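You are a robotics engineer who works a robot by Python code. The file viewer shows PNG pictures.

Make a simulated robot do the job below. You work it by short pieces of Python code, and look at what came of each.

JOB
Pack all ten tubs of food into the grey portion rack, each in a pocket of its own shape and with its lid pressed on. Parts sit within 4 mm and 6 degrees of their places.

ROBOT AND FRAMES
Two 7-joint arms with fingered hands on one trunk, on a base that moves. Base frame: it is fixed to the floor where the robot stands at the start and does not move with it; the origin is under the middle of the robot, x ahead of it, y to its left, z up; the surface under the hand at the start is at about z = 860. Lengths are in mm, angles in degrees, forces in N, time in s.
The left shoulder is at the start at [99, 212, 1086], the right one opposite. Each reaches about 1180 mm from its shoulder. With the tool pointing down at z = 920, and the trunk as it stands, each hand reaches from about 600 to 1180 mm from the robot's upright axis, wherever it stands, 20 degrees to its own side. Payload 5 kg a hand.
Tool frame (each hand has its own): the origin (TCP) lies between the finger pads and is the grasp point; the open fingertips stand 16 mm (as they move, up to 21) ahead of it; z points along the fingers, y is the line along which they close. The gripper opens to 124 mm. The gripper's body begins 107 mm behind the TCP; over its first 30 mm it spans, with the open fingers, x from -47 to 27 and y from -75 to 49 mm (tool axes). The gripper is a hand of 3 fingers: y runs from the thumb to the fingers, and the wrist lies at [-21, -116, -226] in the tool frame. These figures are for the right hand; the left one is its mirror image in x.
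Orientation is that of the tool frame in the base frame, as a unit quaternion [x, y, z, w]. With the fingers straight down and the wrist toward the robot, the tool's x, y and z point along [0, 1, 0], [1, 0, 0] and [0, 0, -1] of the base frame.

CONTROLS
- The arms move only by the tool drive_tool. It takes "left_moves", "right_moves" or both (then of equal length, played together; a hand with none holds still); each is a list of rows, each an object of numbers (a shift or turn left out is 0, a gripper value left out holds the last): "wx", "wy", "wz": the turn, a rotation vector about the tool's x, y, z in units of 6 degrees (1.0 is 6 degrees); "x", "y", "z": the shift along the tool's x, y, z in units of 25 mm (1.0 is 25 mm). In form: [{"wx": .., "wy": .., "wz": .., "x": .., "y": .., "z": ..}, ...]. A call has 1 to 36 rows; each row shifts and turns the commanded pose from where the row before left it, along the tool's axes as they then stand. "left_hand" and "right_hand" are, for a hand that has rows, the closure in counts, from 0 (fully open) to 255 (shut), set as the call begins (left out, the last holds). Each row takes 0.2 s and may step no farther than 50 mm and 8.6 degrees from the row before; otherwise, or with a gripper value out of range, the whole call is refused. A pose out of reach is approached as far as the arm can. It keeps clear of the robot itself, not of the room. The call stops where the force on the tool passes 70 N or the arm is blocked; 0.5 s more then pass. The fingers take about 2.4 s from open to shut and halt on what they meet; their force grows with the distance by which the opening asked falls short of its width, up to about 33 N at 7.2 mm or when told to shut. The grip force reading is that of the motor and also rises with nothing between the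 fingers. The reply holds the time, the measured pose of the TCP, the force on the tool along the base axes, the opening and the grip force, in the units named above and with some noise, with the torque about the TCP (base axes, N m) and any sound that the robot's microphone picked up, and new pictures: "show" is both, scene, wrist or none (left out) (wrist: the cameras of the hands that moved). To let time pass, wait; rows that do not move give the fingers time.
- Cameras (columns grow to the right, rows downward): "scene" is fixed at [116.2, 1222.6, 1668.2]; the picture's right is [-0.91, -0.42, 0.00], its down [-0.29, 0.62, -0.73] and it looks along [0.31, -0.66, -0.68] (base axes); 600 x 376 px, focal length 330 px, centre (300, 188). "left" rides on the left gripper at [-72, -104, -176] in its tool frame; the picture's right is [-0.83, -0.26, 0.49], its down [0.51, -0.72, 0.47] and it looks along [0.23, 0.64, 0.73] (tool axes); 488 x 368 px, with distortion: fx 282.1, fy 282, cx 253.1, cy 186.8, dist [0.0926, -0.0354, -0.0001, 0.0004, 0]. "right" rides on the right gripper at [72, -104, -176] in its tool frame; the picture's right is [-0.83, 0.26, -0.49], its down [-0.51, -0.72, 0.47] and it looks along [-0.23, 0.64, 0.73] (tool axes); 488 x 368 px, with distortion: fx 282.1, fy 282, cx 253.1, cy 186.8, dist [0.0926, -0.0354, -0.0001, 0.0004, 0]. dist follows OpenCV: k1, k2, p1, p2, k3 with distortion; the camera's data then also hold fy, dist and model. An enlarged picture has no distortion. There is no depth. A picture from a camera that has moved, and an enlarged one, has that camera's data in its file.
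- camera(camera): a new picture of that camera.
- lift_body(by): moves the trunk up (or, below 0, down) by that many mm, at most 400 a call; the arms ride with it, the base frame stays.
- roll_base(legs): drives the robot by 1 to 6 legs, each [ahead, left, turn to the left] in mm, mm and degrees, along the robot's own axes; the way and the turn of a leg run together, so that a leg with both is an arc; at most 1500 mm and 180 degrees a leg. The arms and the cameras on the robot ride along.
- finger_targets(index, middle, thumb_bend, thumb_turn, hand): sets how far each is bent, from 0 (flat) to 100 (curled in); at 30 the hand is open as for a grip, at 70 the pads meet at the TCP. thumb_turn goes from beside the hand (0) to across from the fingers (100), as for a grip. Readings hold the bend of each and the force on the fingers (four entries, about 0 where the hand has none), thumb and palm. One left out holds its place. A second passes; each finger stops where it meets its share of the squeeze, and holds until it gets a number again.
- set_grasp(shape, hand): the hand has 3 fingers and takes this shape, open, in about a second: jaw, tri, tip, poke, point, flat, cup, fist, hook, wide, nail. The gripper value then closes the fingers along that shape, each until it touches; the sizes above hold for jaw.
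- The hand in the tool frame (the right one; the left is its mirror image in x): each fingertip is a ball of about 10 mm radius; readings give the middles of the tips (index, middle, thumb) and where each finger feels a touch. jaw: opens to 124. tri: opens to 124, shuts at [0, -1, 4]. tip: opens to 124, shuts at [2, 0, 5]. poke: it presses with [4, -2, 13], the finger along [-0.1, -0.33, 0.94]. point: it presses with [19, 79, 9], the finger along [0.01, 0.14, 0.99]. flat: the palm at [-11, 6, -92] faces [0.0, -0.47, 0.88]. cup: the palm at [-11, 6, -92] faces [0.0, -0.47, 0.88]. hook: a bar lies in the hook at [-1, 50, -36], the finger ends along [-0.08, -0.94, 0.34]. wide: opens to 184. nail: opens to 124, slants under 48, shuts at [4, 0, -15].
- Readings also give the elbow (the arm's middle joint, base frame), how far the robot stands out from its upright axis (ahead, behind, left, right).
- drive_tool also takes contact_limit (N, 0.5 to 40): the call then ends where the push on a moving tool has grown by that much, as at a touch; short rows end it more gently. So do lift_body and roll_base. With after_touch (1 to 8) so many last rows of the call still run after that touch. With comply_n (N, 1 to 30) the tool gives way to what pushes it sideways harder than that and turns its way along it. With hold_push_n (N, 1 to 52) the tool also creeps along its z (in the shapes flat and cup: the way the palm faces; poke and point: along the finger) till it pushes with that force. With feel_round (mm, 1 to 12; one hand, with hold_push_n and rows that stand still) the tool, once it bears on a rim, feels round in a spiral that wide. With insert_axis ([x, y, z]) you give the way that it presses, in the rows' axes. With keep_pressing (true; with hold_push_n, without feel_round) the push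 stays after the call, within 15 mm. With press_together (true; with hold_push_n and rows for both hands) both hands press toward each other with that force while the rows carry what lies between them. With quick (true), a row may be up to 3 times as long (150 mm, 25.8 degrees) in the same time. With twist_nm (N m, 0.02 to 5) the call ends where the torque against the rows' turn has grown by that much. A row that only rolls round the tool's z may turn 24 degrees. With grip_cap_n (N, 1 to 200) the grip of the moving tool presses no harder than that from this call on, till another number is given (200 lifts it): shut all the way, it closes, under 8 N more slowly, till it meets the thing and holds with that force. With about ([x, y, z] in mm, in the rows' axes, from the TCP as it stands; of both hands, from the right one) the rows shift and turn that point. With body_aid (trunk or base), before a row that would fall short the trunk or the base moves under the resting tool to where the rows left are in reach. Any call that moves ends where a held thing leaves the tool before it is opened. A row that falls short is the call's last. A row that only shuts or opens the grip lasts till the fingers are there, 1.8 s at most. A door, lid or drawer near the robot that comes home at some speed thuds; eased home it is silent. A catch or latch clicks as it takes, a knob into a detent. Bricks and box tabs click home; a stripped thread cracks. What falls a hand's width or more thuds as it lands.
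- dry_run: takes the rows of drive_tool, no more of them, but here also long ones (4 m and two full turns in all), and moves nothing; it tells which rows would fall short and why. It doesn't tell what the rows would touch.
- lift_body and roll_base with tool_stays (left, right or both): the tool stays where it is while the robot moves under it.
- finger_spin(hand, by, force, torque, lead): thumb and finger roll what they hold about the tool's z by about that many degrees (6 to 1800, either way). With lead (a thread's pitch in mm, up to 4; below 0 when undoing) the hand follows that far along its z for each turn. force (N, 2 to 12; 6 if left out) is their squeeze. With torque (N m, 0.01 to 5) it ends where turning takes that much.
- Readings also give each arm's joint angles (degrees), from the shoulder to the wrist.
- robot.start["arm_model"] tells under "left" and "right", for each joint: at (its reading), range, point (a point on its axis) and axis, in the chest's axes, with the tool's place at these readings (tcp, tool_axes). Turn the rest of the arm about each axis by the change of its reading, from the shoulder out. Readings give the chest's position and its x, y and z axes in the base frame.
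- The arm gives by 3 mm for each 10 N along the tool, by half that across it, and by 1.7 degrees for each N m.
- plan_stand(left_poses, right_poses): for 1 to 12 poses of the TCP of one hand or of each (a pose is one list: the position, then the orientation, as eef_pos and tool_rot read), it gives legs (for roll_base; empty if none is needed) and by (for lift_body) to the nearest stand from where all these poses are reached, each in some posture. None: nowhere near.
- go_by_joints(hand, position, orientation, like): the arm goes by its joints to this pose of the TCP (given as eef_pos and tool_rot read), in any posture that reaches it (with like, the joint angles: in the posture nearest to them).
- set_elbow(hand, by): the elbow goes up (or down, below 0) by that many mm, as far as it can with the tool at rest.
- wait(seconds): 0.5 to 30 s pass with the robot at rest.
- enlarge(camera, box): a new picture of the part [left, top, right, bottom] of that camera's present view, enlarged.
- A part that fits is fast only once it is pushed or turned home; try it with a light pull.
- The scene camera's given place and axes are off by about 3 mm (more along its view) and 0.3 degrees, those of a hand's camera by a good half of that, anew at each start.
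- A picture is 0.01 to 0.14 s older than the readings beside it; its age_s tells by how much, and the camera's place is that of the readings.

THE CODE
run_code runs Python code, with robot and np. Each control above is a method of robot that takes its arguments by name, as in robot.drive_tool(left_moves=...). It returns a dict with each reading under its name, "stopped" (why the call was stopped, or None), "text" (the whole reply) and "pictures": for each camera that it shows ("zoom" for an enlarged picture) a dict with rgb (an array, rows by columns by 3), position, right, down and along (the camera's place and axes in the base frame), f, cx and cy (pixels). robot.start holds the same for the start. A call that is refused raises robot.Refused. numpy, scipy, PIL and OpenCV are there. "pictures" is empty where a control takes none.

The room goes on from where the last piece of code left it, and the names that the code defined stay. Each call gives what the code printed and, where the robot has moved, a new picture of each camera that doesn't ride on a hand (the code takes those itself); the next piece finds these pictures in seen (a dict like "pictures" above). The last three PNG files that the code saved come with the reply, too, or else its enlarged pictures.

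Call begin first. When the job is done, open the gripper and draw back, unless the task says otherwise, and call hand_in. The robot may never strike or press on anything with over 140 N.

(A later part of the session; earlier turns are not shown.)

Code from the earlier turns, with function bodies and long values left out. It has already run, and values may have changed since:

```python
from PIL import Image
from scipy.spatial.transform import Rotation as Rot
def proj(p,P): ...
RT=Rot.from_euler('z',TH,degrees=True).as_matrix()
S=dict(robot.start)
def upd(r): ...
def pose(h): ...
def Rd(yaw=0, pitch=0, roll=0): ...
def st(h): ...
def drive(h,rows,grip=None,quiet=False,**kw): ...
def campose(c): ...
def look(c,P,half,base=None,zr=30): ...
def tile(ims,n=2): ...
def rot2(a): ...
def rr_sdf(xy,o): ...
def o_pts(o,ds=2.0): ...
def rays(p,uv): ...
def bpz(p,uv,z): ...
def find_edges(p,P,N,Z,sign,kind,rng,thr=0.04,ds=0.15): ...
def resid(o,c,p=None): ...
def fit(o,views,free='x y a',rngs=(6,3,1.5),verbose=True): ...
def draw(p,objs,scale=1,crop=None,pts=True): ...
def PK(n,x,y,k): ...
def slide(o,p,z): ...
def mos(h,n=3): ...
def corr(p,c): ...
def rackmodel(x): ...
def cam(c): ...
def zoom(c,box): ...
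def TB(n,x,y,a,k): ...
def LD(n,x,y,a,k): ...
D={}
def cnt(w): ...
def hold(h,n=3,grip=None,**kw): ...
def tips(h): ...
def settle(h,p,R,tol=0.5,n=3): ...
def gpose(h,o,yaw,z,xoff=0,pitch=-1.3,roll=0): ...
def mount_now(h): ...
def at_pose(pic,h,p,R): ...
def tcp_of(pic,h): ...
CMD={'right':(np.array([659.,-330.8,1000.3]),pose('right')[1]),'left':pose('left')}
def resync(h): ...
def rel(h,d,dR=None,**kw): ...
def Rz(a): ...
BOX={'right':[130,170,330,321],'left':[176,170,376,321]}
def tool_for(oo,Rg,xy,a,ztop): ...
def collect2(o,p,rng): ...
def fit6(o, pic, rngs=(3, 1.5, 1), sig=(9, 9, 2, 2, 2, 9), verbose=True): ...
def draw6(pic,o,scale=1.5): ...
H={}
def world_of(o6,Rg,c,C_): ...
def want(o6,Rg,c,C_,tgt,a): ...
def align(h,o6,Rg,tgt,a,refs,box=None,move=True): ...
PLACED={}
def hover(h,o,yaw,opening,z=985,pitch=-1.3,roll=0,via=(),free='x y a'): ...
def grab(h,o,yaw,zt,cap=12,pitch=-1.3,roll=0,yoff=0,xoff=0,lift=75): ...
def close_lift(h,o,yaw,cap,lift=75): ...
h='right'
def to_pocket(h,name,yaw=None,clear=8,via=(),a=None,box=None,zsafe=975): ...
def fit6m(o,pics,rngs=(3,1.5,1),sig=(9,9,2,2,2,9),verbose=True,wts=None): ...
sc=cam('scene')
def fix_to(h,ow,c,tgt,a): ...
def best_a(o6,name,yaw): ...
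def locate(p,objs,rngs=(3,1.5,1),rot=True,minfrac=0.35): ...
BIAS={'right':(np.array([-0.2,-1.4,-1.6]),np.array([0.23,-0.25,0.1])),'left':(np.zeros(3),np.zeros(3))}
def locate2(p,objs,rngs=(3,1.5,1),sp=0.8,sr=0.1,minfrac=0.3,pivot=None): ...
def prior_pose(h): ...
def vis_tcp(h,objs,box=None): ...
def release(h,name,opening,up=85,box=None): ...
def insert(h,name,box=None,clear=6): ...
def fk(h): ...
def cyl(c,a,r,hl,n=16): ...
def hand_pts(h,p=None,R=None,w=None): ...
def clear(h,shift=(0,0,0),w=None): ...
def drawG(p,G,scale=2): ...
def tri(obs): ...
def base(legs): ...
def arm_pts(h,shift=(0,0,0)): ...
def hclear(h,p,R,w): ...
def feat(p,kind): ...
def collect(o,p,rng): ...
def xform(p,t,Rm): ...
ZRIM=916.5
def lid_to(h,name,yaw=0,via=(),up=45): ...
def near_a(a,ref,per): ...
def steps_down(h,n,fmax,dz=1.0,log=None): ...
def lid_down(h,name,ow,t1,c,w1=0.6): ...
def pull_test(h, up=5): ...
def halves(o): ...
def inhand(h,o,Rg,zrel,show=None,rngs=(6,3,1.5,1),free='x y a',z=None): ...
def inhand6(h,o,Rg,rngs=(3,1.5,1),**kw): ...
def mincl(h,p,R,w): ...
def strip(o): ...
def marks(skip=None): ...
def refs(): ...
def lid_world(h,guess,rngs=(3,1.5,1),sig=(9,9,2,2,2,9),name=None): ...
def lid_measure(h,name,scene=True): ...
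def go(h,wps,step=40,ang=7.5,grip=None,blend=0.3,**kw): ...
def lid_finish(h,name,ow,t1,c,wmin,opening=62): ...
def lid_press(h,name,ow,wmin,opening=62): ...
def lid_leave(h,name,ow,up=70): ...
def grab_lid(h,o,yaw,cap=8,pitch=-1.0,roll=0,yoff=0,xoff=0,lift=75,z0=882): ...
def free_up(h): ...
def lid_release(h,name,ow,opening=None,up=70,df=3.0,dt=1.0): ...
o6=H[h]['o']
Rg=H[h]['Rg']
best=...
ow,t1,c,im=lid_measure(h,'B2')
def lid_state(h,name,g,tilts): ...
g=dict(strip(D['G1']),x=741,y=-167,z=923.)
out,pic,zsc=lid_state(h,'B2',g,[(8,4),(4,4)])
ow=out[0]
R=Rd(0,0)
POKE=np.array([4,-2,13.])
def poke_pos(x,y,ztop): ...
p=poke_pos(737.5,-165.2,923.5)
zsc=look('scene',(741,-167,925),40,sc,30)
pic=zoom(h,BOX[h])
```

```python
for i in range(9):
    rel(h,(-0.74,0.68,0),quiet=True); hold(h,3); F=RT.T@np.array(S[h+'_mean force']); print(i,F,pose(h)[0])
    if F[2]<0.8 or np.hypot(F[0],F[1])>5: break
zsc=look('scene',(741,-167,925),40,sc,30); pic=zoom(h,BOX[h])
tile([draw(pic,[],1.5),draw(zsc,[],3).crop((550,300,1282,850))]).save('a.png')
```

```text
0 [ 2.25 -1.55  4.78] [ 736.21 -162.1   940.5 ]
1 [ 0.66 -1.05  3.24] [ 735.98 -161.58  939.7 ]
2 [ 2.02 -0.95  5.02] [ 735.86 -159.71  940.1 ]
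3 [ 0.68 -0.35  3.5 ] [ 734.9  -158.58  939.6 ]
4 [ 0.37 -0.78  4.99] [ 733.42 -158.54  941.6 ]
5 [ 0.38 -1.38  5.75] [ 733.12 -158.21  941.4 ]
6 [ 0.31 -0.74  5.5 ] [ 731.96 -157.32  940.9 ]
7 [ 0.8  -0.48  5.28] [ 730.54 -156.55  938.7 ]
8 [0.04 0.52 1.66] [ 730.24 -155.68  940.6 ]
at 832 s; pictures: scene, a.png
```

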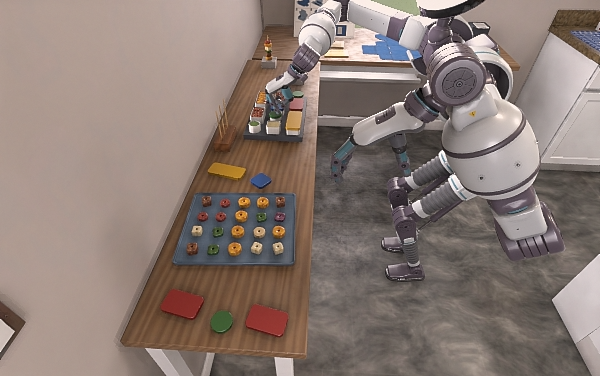

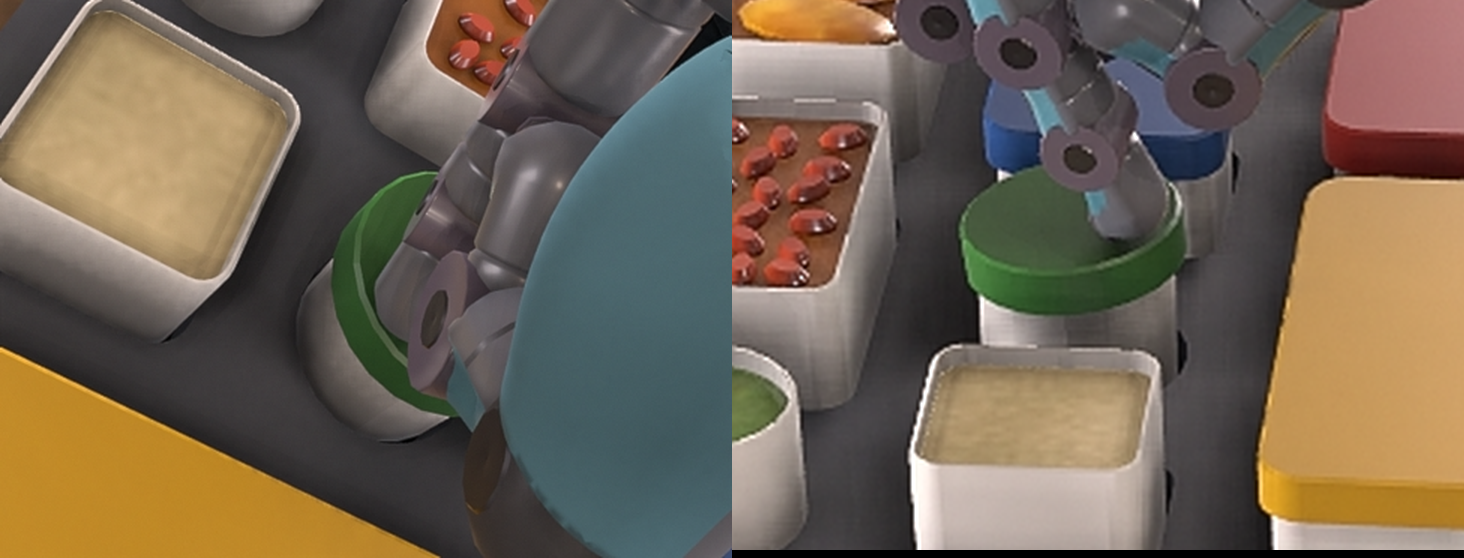

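```python
rel(h,(0,0,12),step=3,quiet=True); rel(h,(0,0,40),step=15,quiet=True)
upd(robot.set_grasp(shape='jaw',hand=h)); hold(h,3,cnt(90)); go(h,[((741,-175,990),Rd(0,0))]); hold(h,2)
g=dict(strip(D['G1']),x=743,y=-167,z=923.)
out,pic,zsc=lid_state(h,'B2',g,[(6,0),(6,-6),(2,-4)]); ow=out[0]
tile([draw(pic,[],1.5),draw6(pic,ow),draw(zsc,[],3).crop((550,300,1282,850)),draw6(zsc,ow,3).crop((550,300,1282,850))]).save('a.png')
```

```text
vis: ['rack', 'R1', 'M2', 'S1', 'B2', 'M1', 'Y2'] med 0.18 corr [-0.19  1.34 -0.   -0.06  0.03  0.09]
  fit6m G1 t [ 744.35 -169.74  922.5 ] a -0.06 tilt_y 7.29 tilt_x 5.39 ['80/80 0.06', '71/80 0.19']
  fit6m G1 t [ 744.35 -169.74  922.51] a 0.01 tilt_y 7.28 tilt_x 5.38 ['80/80 0.06', '70/80 0.18']
  fit6m G1 t [ 744.35 -169.74  922.51] a -0.06 tilt_y 7.28 tilt_x 5.39 ['80/80 0.06', '71/80 0.19']
at 839 s; pictures: scene, a.png
```

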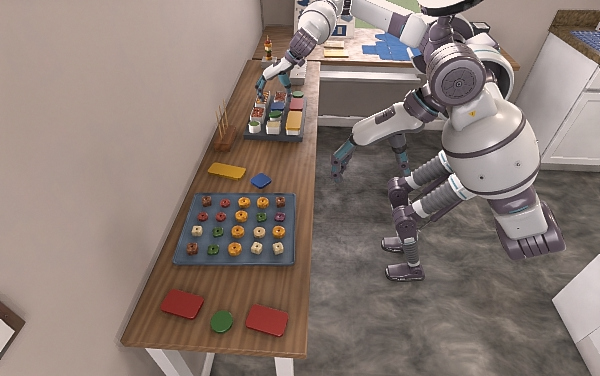

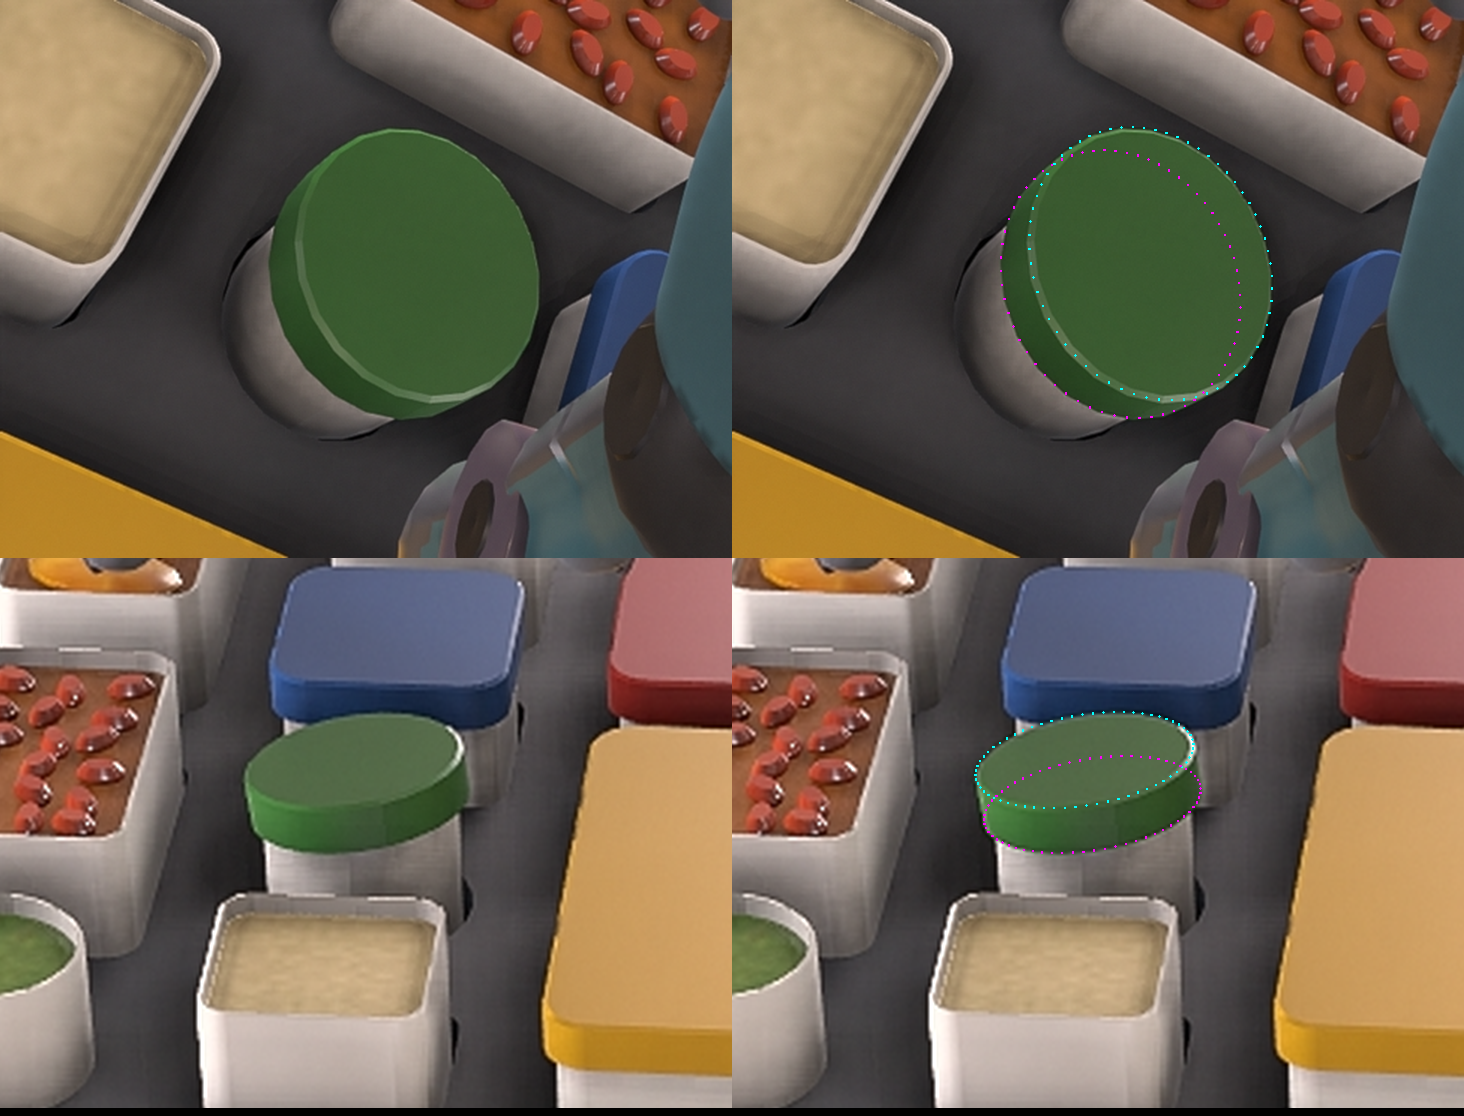

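```python
Rl=ow['Rm']@Rz(-ow['a']); R=Rl@Rd(0,-1.3)
p=ow['t6']+R@np.array([2.5,1.0,-1.2])-BIAS[h][0]-[0,1.0,0]
n=R[:,2]
go(h,[(p-n*35,R)],grip=cnt(53),step=15); hold(h,3)
r=go(h,[(p,R)],step=2,contact_limit=2.5,blend=0); st(h); print(tips(h))
zsc=look('scene',(741,-167,925),40,sc,30); pic=zoom(h,BOX[h]); ims=[draw(pic,[],1.5),draw(zsc,[],3).crop((550,300,1282,850))]
if not r['stopped']:
    hold(h,6,255,grip_cap_n=8); hold(h,3); st(h); print(S[h+'_finger forces'],S.get(h+'_touch'))
    zsc=look('scene',(741,-167,925),40,sc,30); pic=zoom(h,BOX[h]); ims+=[draw(pic,[],1.5),draw(zsc,[],3).crop((550,300,1282,850))]
tile(ims).save('a.png')
```

```text
STOPPED: stopped in row 18 (right hand): the force on the tool changed by as much as was asked; the commanded pose now lies on the row's line, as far along as the tool got
right p [ 746.48 -165.48  929.8 ] ypr [0.61 5.98 5.38] F [-0.91  0.14  0.6 ] w 54.3 gf 0.2 J [ 128   42 -103  112   62  -67   80] elb [ 470.9 -607.5 1233.3]
[[ 780.66 -156.99  921.93]
 [ 781.83 -179.94  919.26]
 [ 709.49 -165.61  930.87]]
at 845 s; pictures: scene, a.png
```

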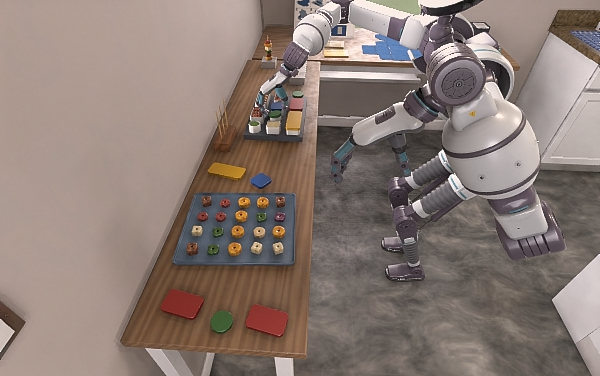

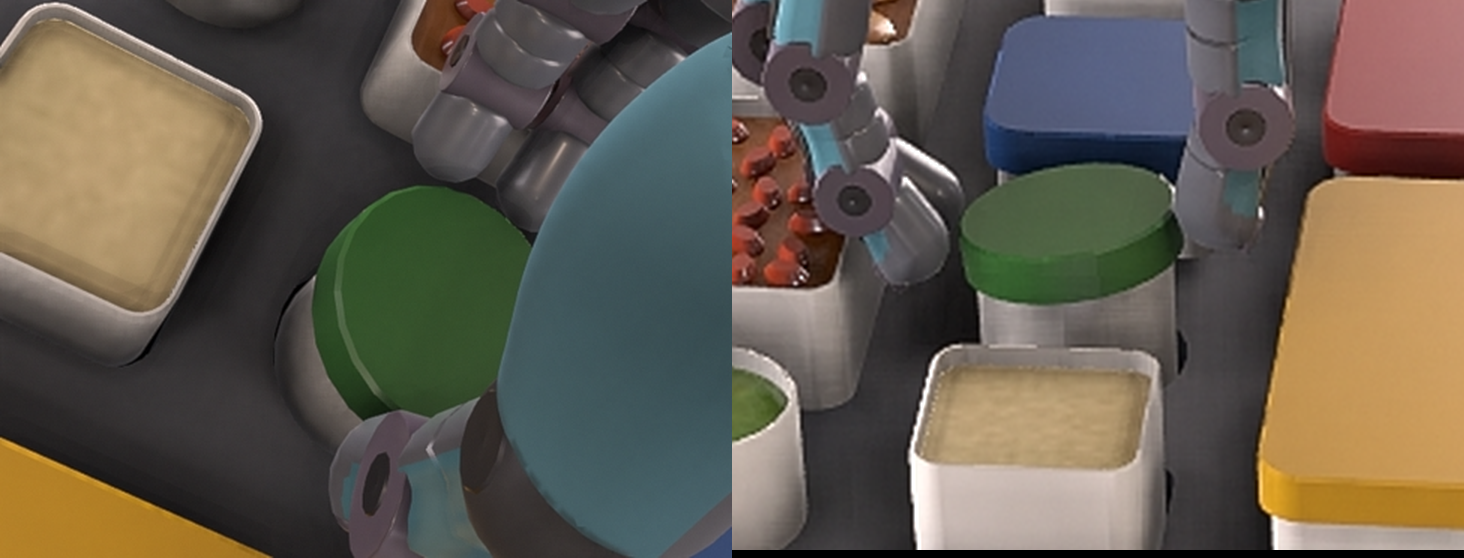

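```python
p2=p+[-2.5,0,0]
go(h,[(p2-n*5.5,R)],blend=0,quiet=True)
r=go(h,[(p2,R)],step=1,contact_limit=2.5,blend=0); st(h); print(tips(h),S[h+'_finger forces'])
if np.linalg.norm(pose(h)[0]-p2)<3:
    hold(h,6,255,grip_cap_n=8); hold(h,3); st(h); print(S[h+'_finger forces'],S.get(h+'_touch'))
zsc=look('scene',(741,-167,925),40,sc,30); pic=zoom(h,BOX[h]); ims=[draw(pic,[],1.5),draw(zsc,[],3).crop((550,300,1282,850))]
tile(ims).save('a.png')
```

```text
STOPPED: stopped in row 5 (right hand): the force on the tool changed by as much as was asked; the commanded pose now lies on the row's line, as far along as the tool got
right p [ 745.15 -165.6   927.2 ] ypr [0.61 6.07 5.31] F [ 0.66 -0.79  1.  ] w 54.6 gf 0.0 J [ 127   42 -103  113   62  -67   80] elb [ 469.11 -606.59 1234.1 ]
[[ 779.31 -157.11  919.27]
 [ 780.83 -179.51  917.13]
 [ 708.16 -165.74  928.33]] [0.0, 0.6, 0.0, 0.0, 0.0, 0.1]
right p [ 745.18 -165.51  927.1 ] ypr [0.56 6.24 5.35] F [-0.56  0.22  0.7 ] w 47.5 gf 8.1 J [ 127   42 -103  113   62  -67   80] elb [ 469.11 -606.59 1234.1 ]
[4.1, 2.5, 0.0, 0.0, 7.0, 0.0] [[7.4, 26.5, 4.4], [-13.9, 23.8, 6.4], [-0.4, -26.4, 4.6]]
at 849 s; pictures: scene, a.png
```

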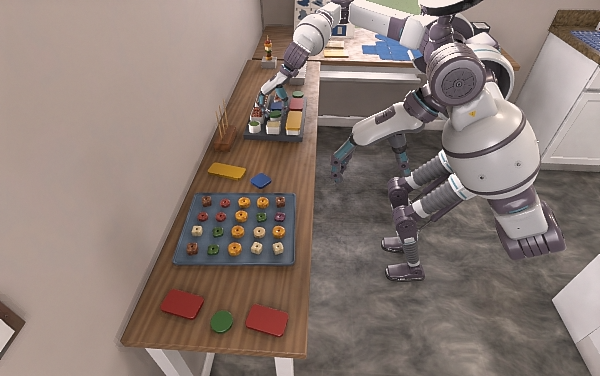

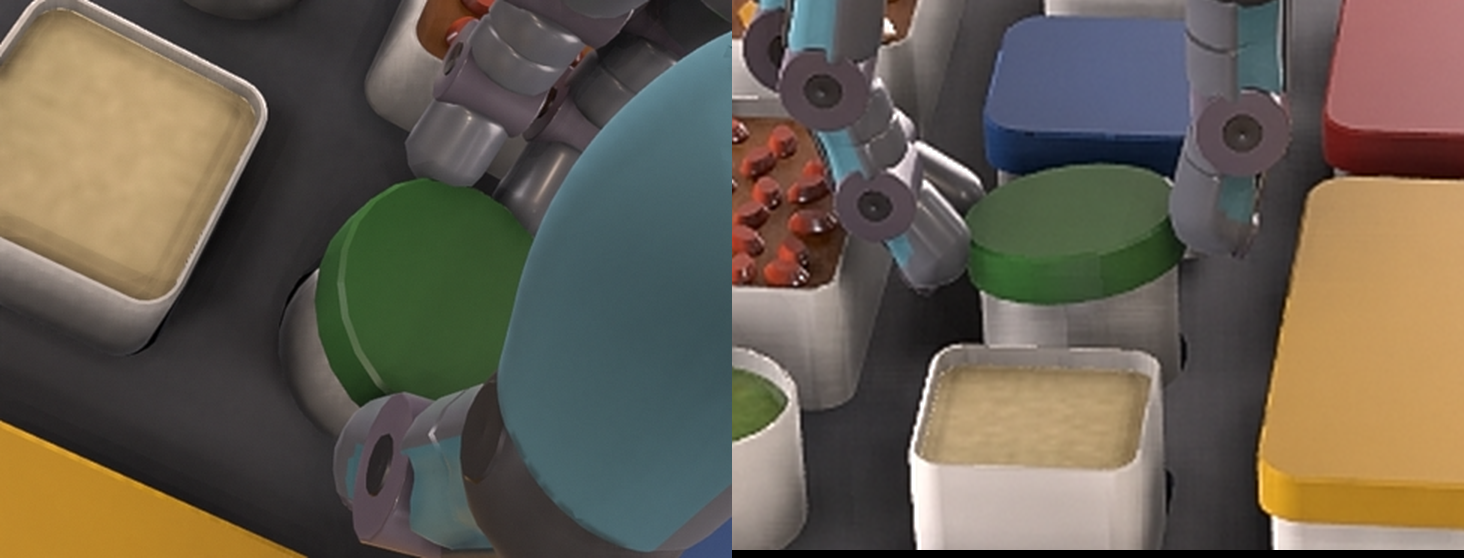

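```python
r=rel(h,(0,0,12),step=1.5,quiet=True); hold(h,3); print(S[h+'_mean force'],S[h+'_finger forces'],S[h+'_grip_width'])
if not r['stopped'] and S[h+'_grip_width']>40:
    rel(h,(0,0,30),step=5,quiet=True)
    Rg=Rd(0,-1.3); g=dict(strip(D['G1']),x=-0.5,y=-3.,z=-3.,a=0.)
    g6,pic=inhand6(h,g,Rg,rngs=(5,3,2,1.2,1),sig=(3,3,1.5,1.5,1.5,9)); H[h]=dict(o=g6,Rg=Rg)
    lid_to(h,'B2',0)
    PLACED['B2'].update(x=742.2,y=-167.6)
    ow,t1,c,im=lid_measure(h,'B2'); tile(im).save('b.png')
```

```text
[-0.22, 0.05, -0.24] [4.1, 2.6, 0.0, 0.0, 6.8, 0.0] 47.5
  fit6 G1 t [-0.24 -2.29 -2.28] a -0.00 tilt_y 0.64 tilt_x 0.30 inl 41/80 med 0.14
right p [ 741.63 -161.97  977.8 ] ypr [ 0.2  -1.33  0.08] F [-0.18 -1.   -0.6 ] w 47.5 gf 8.7 J [ 131   41 -103  117   56  -74   83] elb [ 473.41 -596.46 1263.9 ]
  vis: ['rack', 'R1', 'M2', 'S1', 'R3', 'B2', 'M1', 'Y2'] med 0.16 corr [-0.16  0.73  0.68 -0.    0.    0.  ]
  fit6m G1 t [ 741.53 -166.13  973.  ] a 0.31 tilt_y -0.10 tilt_x 1.04 ['39/80 0.13', '66/80 0.20']
R3 x=742.0 y=-168.2 z=916.5 a=90.0 W=46.8 r=8.0 | inl ['34/72'] med 0.07
R3 x=742.1 y=-167.9 z=916.5 a=90.0 W=46.8 r=8.0 | inl ['62/72'] med 0.20
  earlier 742.2 -167.6 90.0
  in hand [ 0.55 -2.74 -3.36] was [-0.24 -2.29 -2.28]
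at 855 s; pictures: scene, b.png
```

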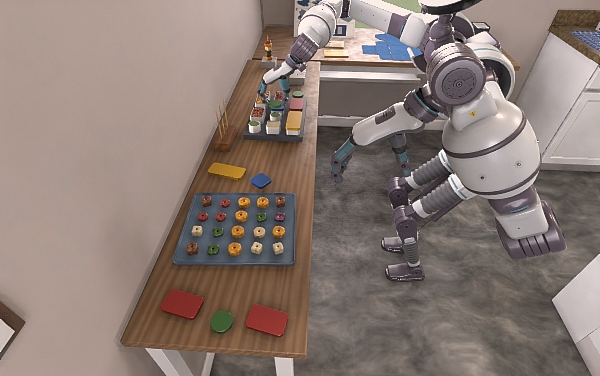

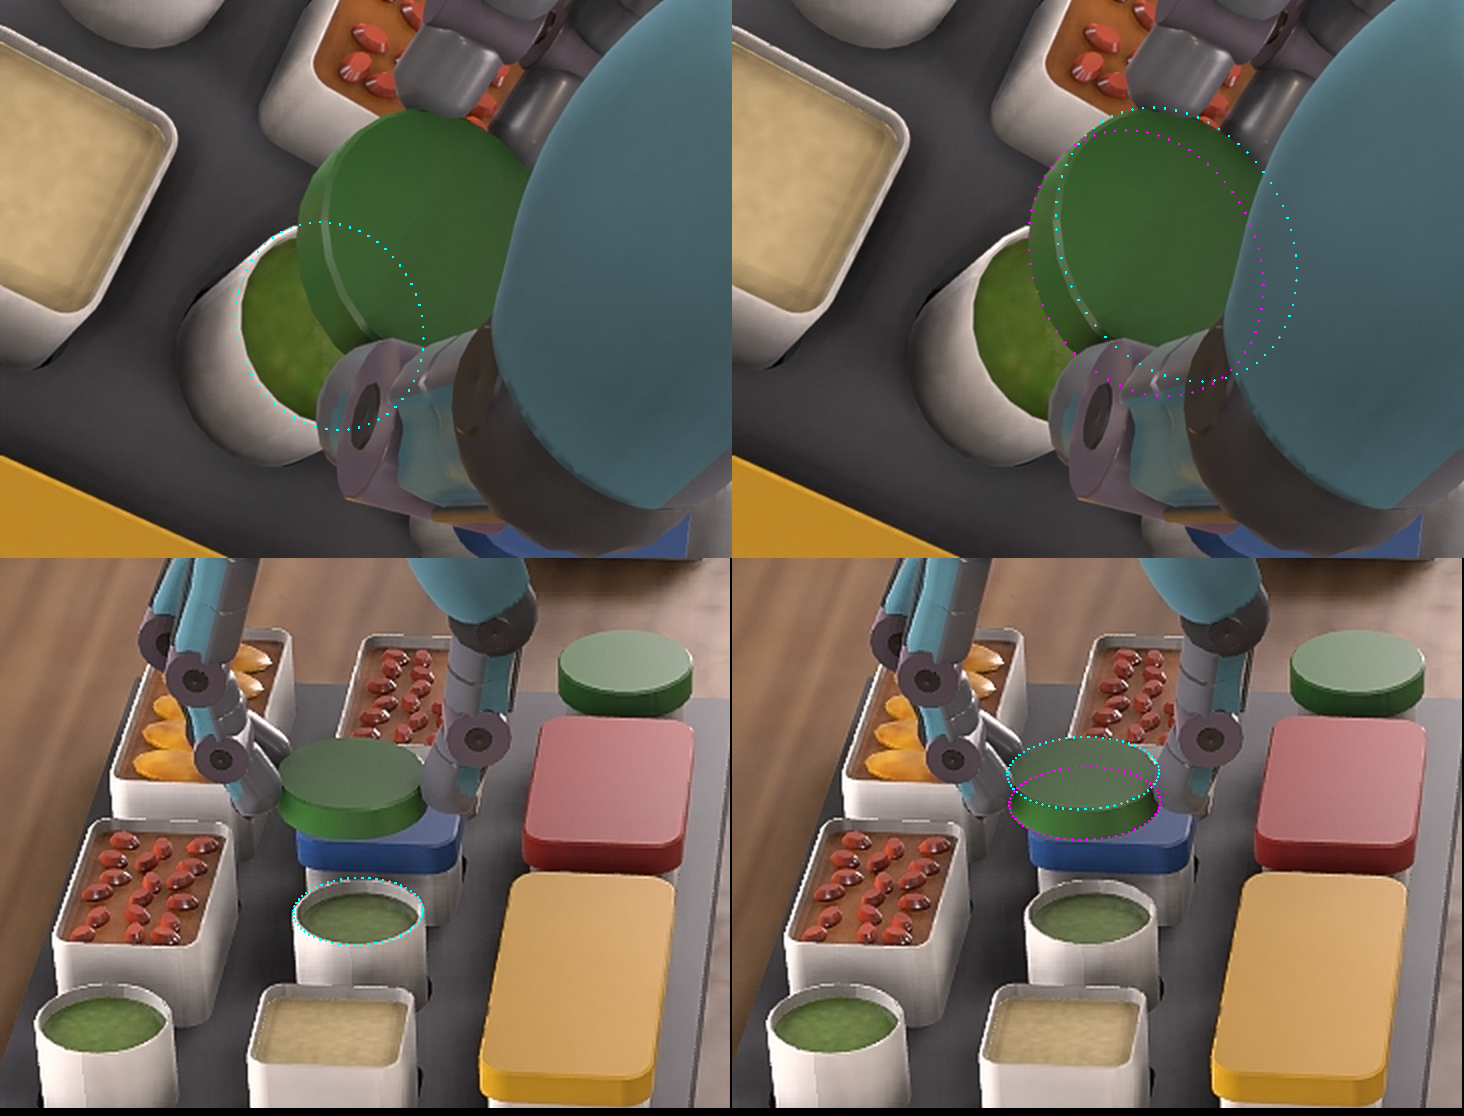

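```python
def lid_near(h,name,ow,t1,c,w1=0.6):
    tb=PLACED[name]; xy=w1*np.array([t1['x'],t1['y']])+(1-w1)*np.array([tb['x'],tb['y']])
    a=None if ow.get('round') else near_a(0.5*(t1['a']+tb['a']),ow['a'],90 if ow.get('sq') else 180)
    fix_to(h,ow,c,(xy[0],xy[1],ow['z']),a)
    r=rel(h,(0,0,ZRIM+11.7+2-ow['z']),step=4,contact_limit=3,quiet=True); hold(h,2)
    H[h]['z0']=CMD[h][0][2]; H[h]['xy']=xy; H[h]['a']=a
    g=dict(ow,x=xy[0],y=xy[1],z=ZRIM+13.7,Rm=Rz(ow['a'] if a is None else a))
    o2,c2,ims=lid_world(h,g,rngs=(2,1.2,1),sig=(2,2,0.7,1,1,2),name=name)
    print('  near: lid - tub',o2['t6'][:2]-xy,'z',round(o2['z']-ZRIM-11.7,1))
    return o2,c2,ims
def creep(h,n=18):
    out=[]
    for i in range(n):
        v=CMD[h][1].T@np.array([0,0,-1.])/25
        r=drive(h,[dict(x=v[0],y=v[1],z=v[2]),{},{},{}]); CMD[h]=(CMD[h][0]+[0,0,-1.],CMD[h][1])
        F=RT.T@np.array(S[h+'_mean force']); out.append(F)
        if r['stopped'] or F[2]>(2.2 if i<9 else 6.5): break
    out=np.array(out); print('  Fz',out[:,2].round(1),'last',out[-1],'travel %.1f'%(H[h]['z0']-pose(h)[0][2])); return out
o2,c2,ims=lid_near(h,'B2',ow,t1,c)
zsc=look('scene',(742,-168,925),40,sc,30); uv=proj(zsc,np.array([742,-168,915.]))
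crop=Image.fromarray(zsc['rgb']).crop((int(uv[0]-50),int(uv[1]-40),int(uv[0]+50),int(uv[1]+35))).resize((732,549),Image.LANCZOS)
tile(ims+[crop]).save('a.png')
```

```text
move [ 0.59 -1.77 -0.05] rot [-1.04  0.1  -0.  ]
  vis: ['rack', 'R1', 'M2', 'S1', 'B2', 'M1', 'Y2'] med 0.20 corr [-0.39  0.99  1.24 -0.03  0.02  0.  ]
  fit6m G1 t [ 741.85 -167.66  930.77] a 0.31 tilt_y -0.21 tilt_x -0.49 ['45/80 0.12', '59/80 0.26']
  near: lid - tub [-0.26  0.3 ] z 2.6
at 859 s; pictures: scene, a.png
```

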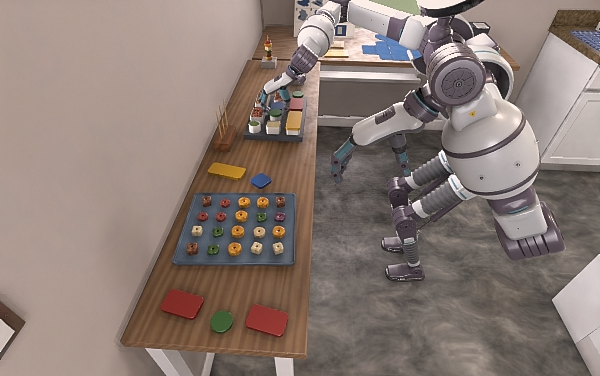

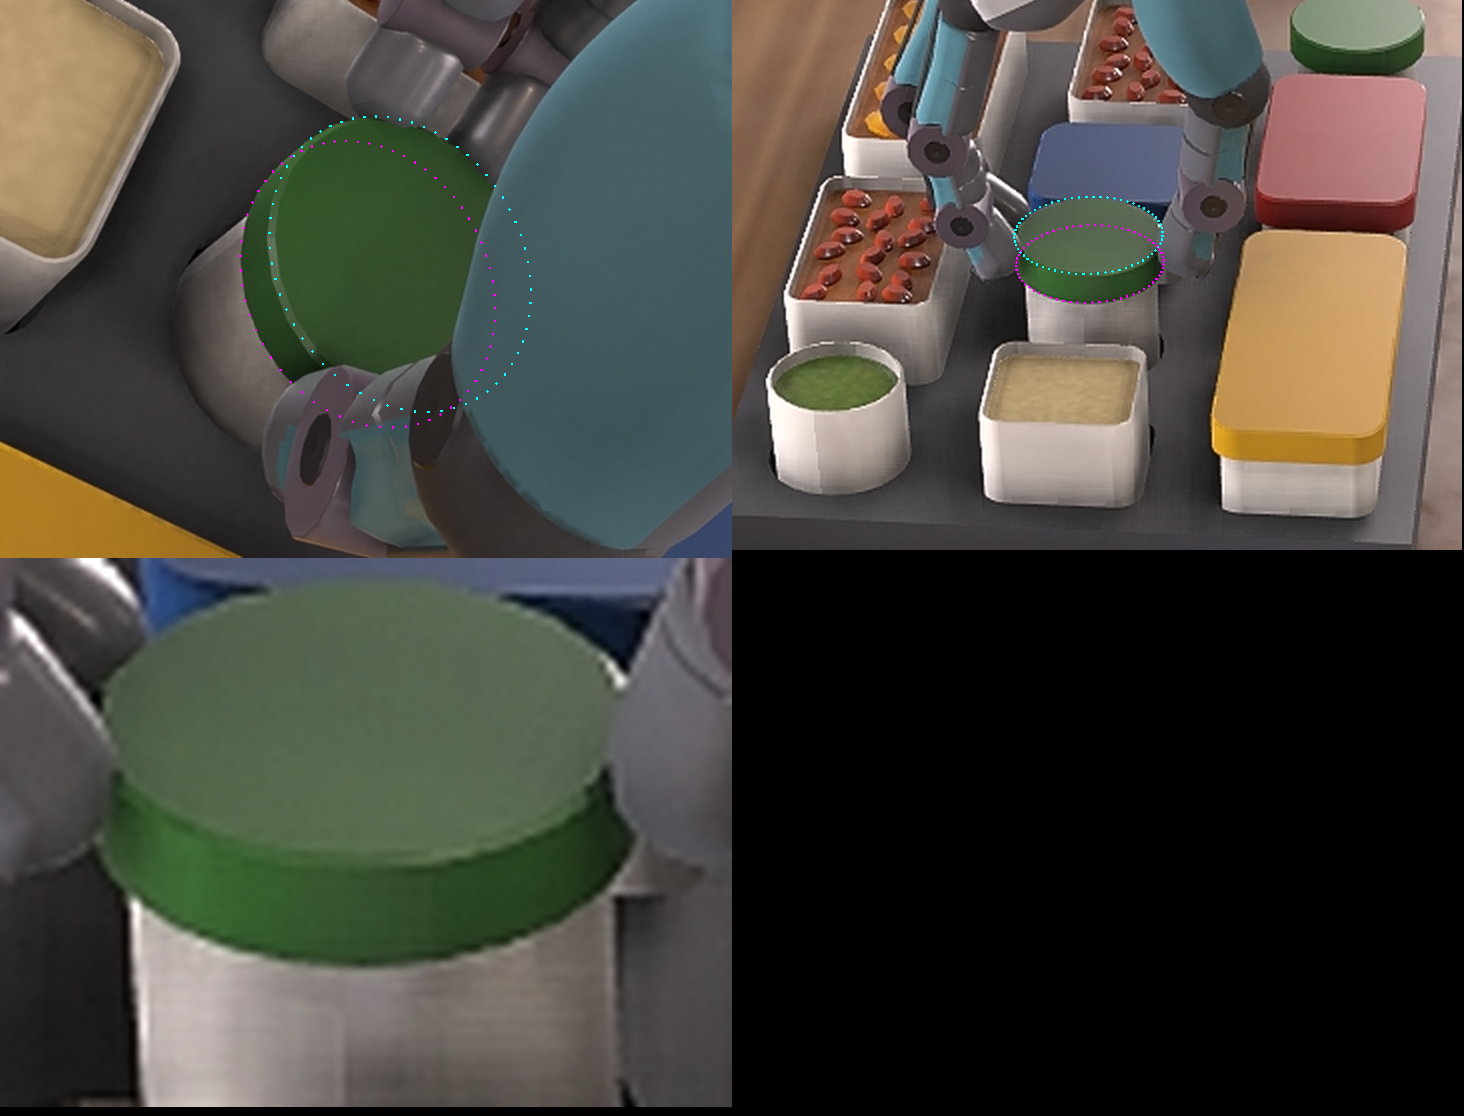

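```python
F=creep(h)
if len(F)>=13:
    ims=lid_press(h,'B2',o2,0.6); tile(ims).save('a.png')
```

```text
Fz [-0.1 -0.1 -0.1 -0.4  0.   0.3  1.4 -0.3 -0.2 -0.1 -0.1  0.8  2.7  4.1  5.6  7.4] last [ 0.05 -0.12  7.41] travel 11.6
  Fz [ 7.2  9.4 11.5 11.2 12.8 13.2 14.5 16.4 16.6 16.2 17.3] last [-0.11  1.4  17.33]
  [9.2, 8.5, 0.0, 0.1, 15.0, 0.0] 46.2 travel 16.2
  pull: bears 0.77 N
STOPPED: stopped in row 9 (right hand): the force on the tool changed by as much as was asked; the commanded pose now lies on the row's line, as far along as the tool got
  back down [-0.05, 1.63, 2.5]
  bend [55.0, 55.0, 55.0, 100.0] [[8.0, 32.1, 4.7], [-14.9, 32.5, 4.9], [-0.4, -35.3, 3.2]] [4.5, 2.7, 0.0, 0.0, 6.3, 0.0]
  after [52.0, 53.0, 53.0, 100.0] [[9.0, 36.7, 4.5], [-14.0, 35.4, 4.8], [0.9, -36.6, 3.7]] [0.0, 0.2, 0.0, 0.1, 0.1, 0.0] [-0.13, -0.35, 0.01] [[5.8, 24.8, 5.1], [-12.9, 24.8, 4.9], [-1.1, -25.5, 2.7]]
  vis: ['rack', 'R1', 'M2', 'L1', 'S1', 'B2', 'M1', 'Y2'] med 0.21 corr [-0.68  0.79 -1.2   0.01  0.08  0.04]
  fit6m G1 t [ 742.5  -168.5   919.25] a 0.31 tilt_y 0.02 tilt_x 0.07 ['68/80 0.06', '75/80 0.19']
  lid off pocket 1.2 -1.4 top 919.2
at 899 s; pictures: scene, a.png
```

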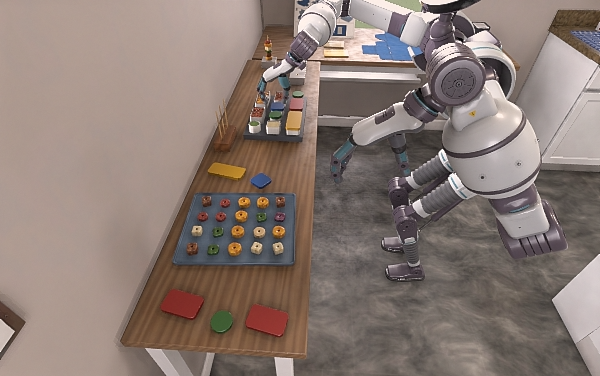

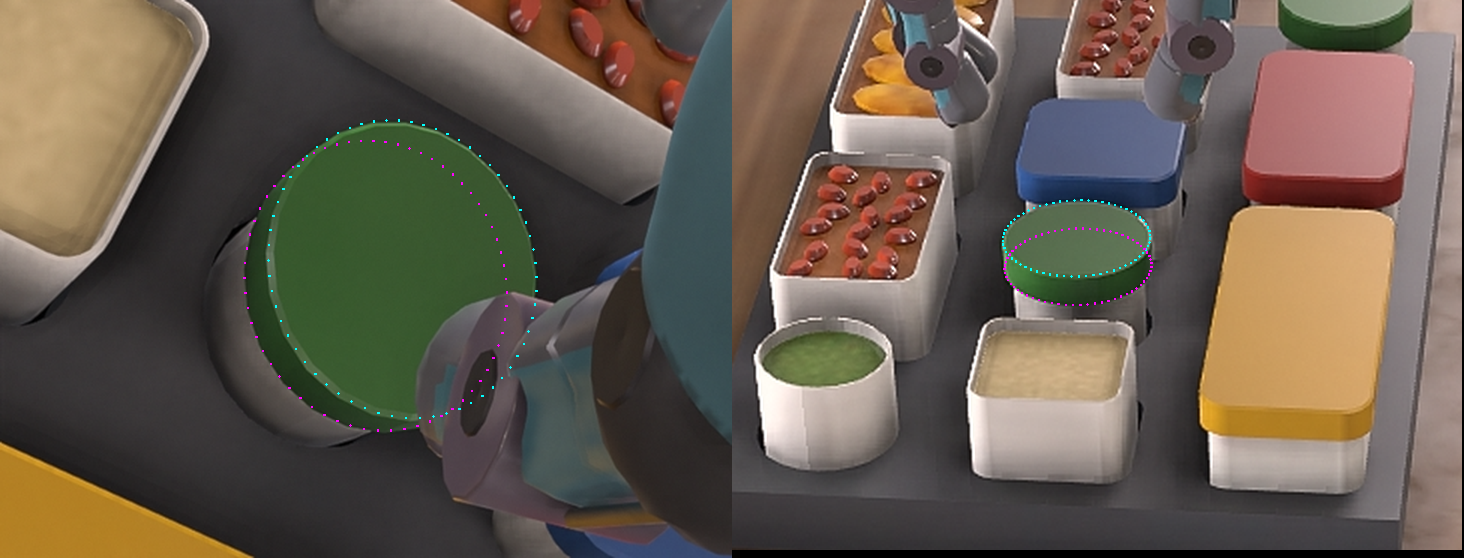

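```python
go(h,[((720,-150,1020),Rd(10,-1))],grip=cnt(74))
base([[10,140,0]])
o,im1=hover(h,D['B1'],51.7,73,z=955,via=[((720,150,1000),Rd(51.7,-1))],pitch=-1)
im2=grab_lid(h,o,o['a']+90,cap=8)
Rg=H[h]['Rg']
lid_to(h,'B1',0,via=[((740,120,985),Rz(40)@Rg)])
ow,t1,c,im=lid_measure(h,'B1')
o2,c2,ims=lid_near(h,'B1',ow,t1,c)
tile([im1,im2]+im[:2]+ims).save('a.png')
```

```text
base None [21.05 38.9 ] 0.20000000000000284 [797.0, 271.0, 763.0, 592.0]
right p [754.03 212.52 955.4 ] ypr [51.58 -1.15  0.06] F [0.35 0.62 0.1 ] w 74.9 gf 0.0 J [126  22 -99  98  74 -49  33] elb [ 560.68 -310.16 1233.7 ]
B1 x=752.1 y=209.5 z=871.7 a=-38.5 W=59.9 r=11.3 h=11.7 | inl ['90/104'] med 0.07
  Fz [ 0.4 -0.3 -0.3 -0.2  0.2  0.1  0.4  2.3] last [0.3  0.09 2.3 ]
right p [750.86 211.83 875.9 ] ypr [51.69 -1.05 -0.08] F [-0.21  0.3   0.9 ] w 74.0 gf 0.0 J [ 120   21 -102   98   67  -45   36] elb [ 560.51 -308.7  1188.4 ]
tips [872.04 872.06 871.51]
right p [751.12 212.48 875.9 ] ypr [51.69 -0.94 -0.09] F [ 0.1  -1.11  3.5 ] w 53.4 gf 7.9 J [ 120   21 -102   98   67  -45   36] elb [ 562.9  -307.81 1189.9 ]
[4.7, 3.0, 0.1, 0.0, 10.3, 0.0] [[9.5, 26.8, 4.7], [-14.8, 24.8, 4.6], [0.4, -38.2, 6.7]]
B1 x=-4.7 y=-1.6 z=-3.9 a=-91.7 W=59.9 r=11.3 h=11.7 | inl ['61/104'] med 0.11
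weight [-0.17, 0.05, -0.18] [5.0, 3.3, 0.0, 0.1, 8.1, 0.0]
  fit6 B1 t [-3.99 -1.67 -4.58] a -91.80 tilt_y 0.57 tilt_x -0.24 inl 52/104 med 0.04
right p [747.64 -88.82 976.8 ] ypr [ 2.78 -0.95 -0.2 ] F [ 0.21 -0.3  -0.4 ] w 52.9 gf 7.6 J [ 130   50 -102  119   57  -70   75] elb [ 435.1  -511.95 1248.8 ]
  vis: ['rack', 'R1', 'S1', 'G1', 'B2'] med 0.18 corr [-0.03  0.72 -0.58  0.05  0.   -0.01]
  fit6m B1 t [743.39 -91.99 971.48] a -89.59 tilt_y -0.24 tilt_x -0.25 ['55/104 0.09', '57/104 0.29']
S1 x=742.0 y=-92.0 z=916.5 a=90.5 W=53.1 r=7.9 | inl ['49/96'] med 0.06
S1 x=742.3 y=-91.7 z=916.5 a=90.3 W=53.1 r=7.9 | inl ['86/96'] med 0.24
  earlier 742.4 -92.1 90.3
  in hand [-3.53 -2.11 -5.02] was [-3.99 -1.67 -4.58]
  move [-1.17 -0.03 -0.  ] rot [ 0.25  0.24 -0.03]
  vis: ['rack', 'R1', 'G1', 'B2'] med 0.26 corr [ 1.68  1.86 -0.24  0.04 -0.02  0.06]
  fit6m B1 t [744.22 -91.64 930.29] a -88.23 tilt_y -0.28 tilt_x 0.71 ['52/104 0.11', '68/104 0.27']
  near: lid - tub [2.02 0.36] z 2.1
at 927 s; pictures: scene, a.png
```

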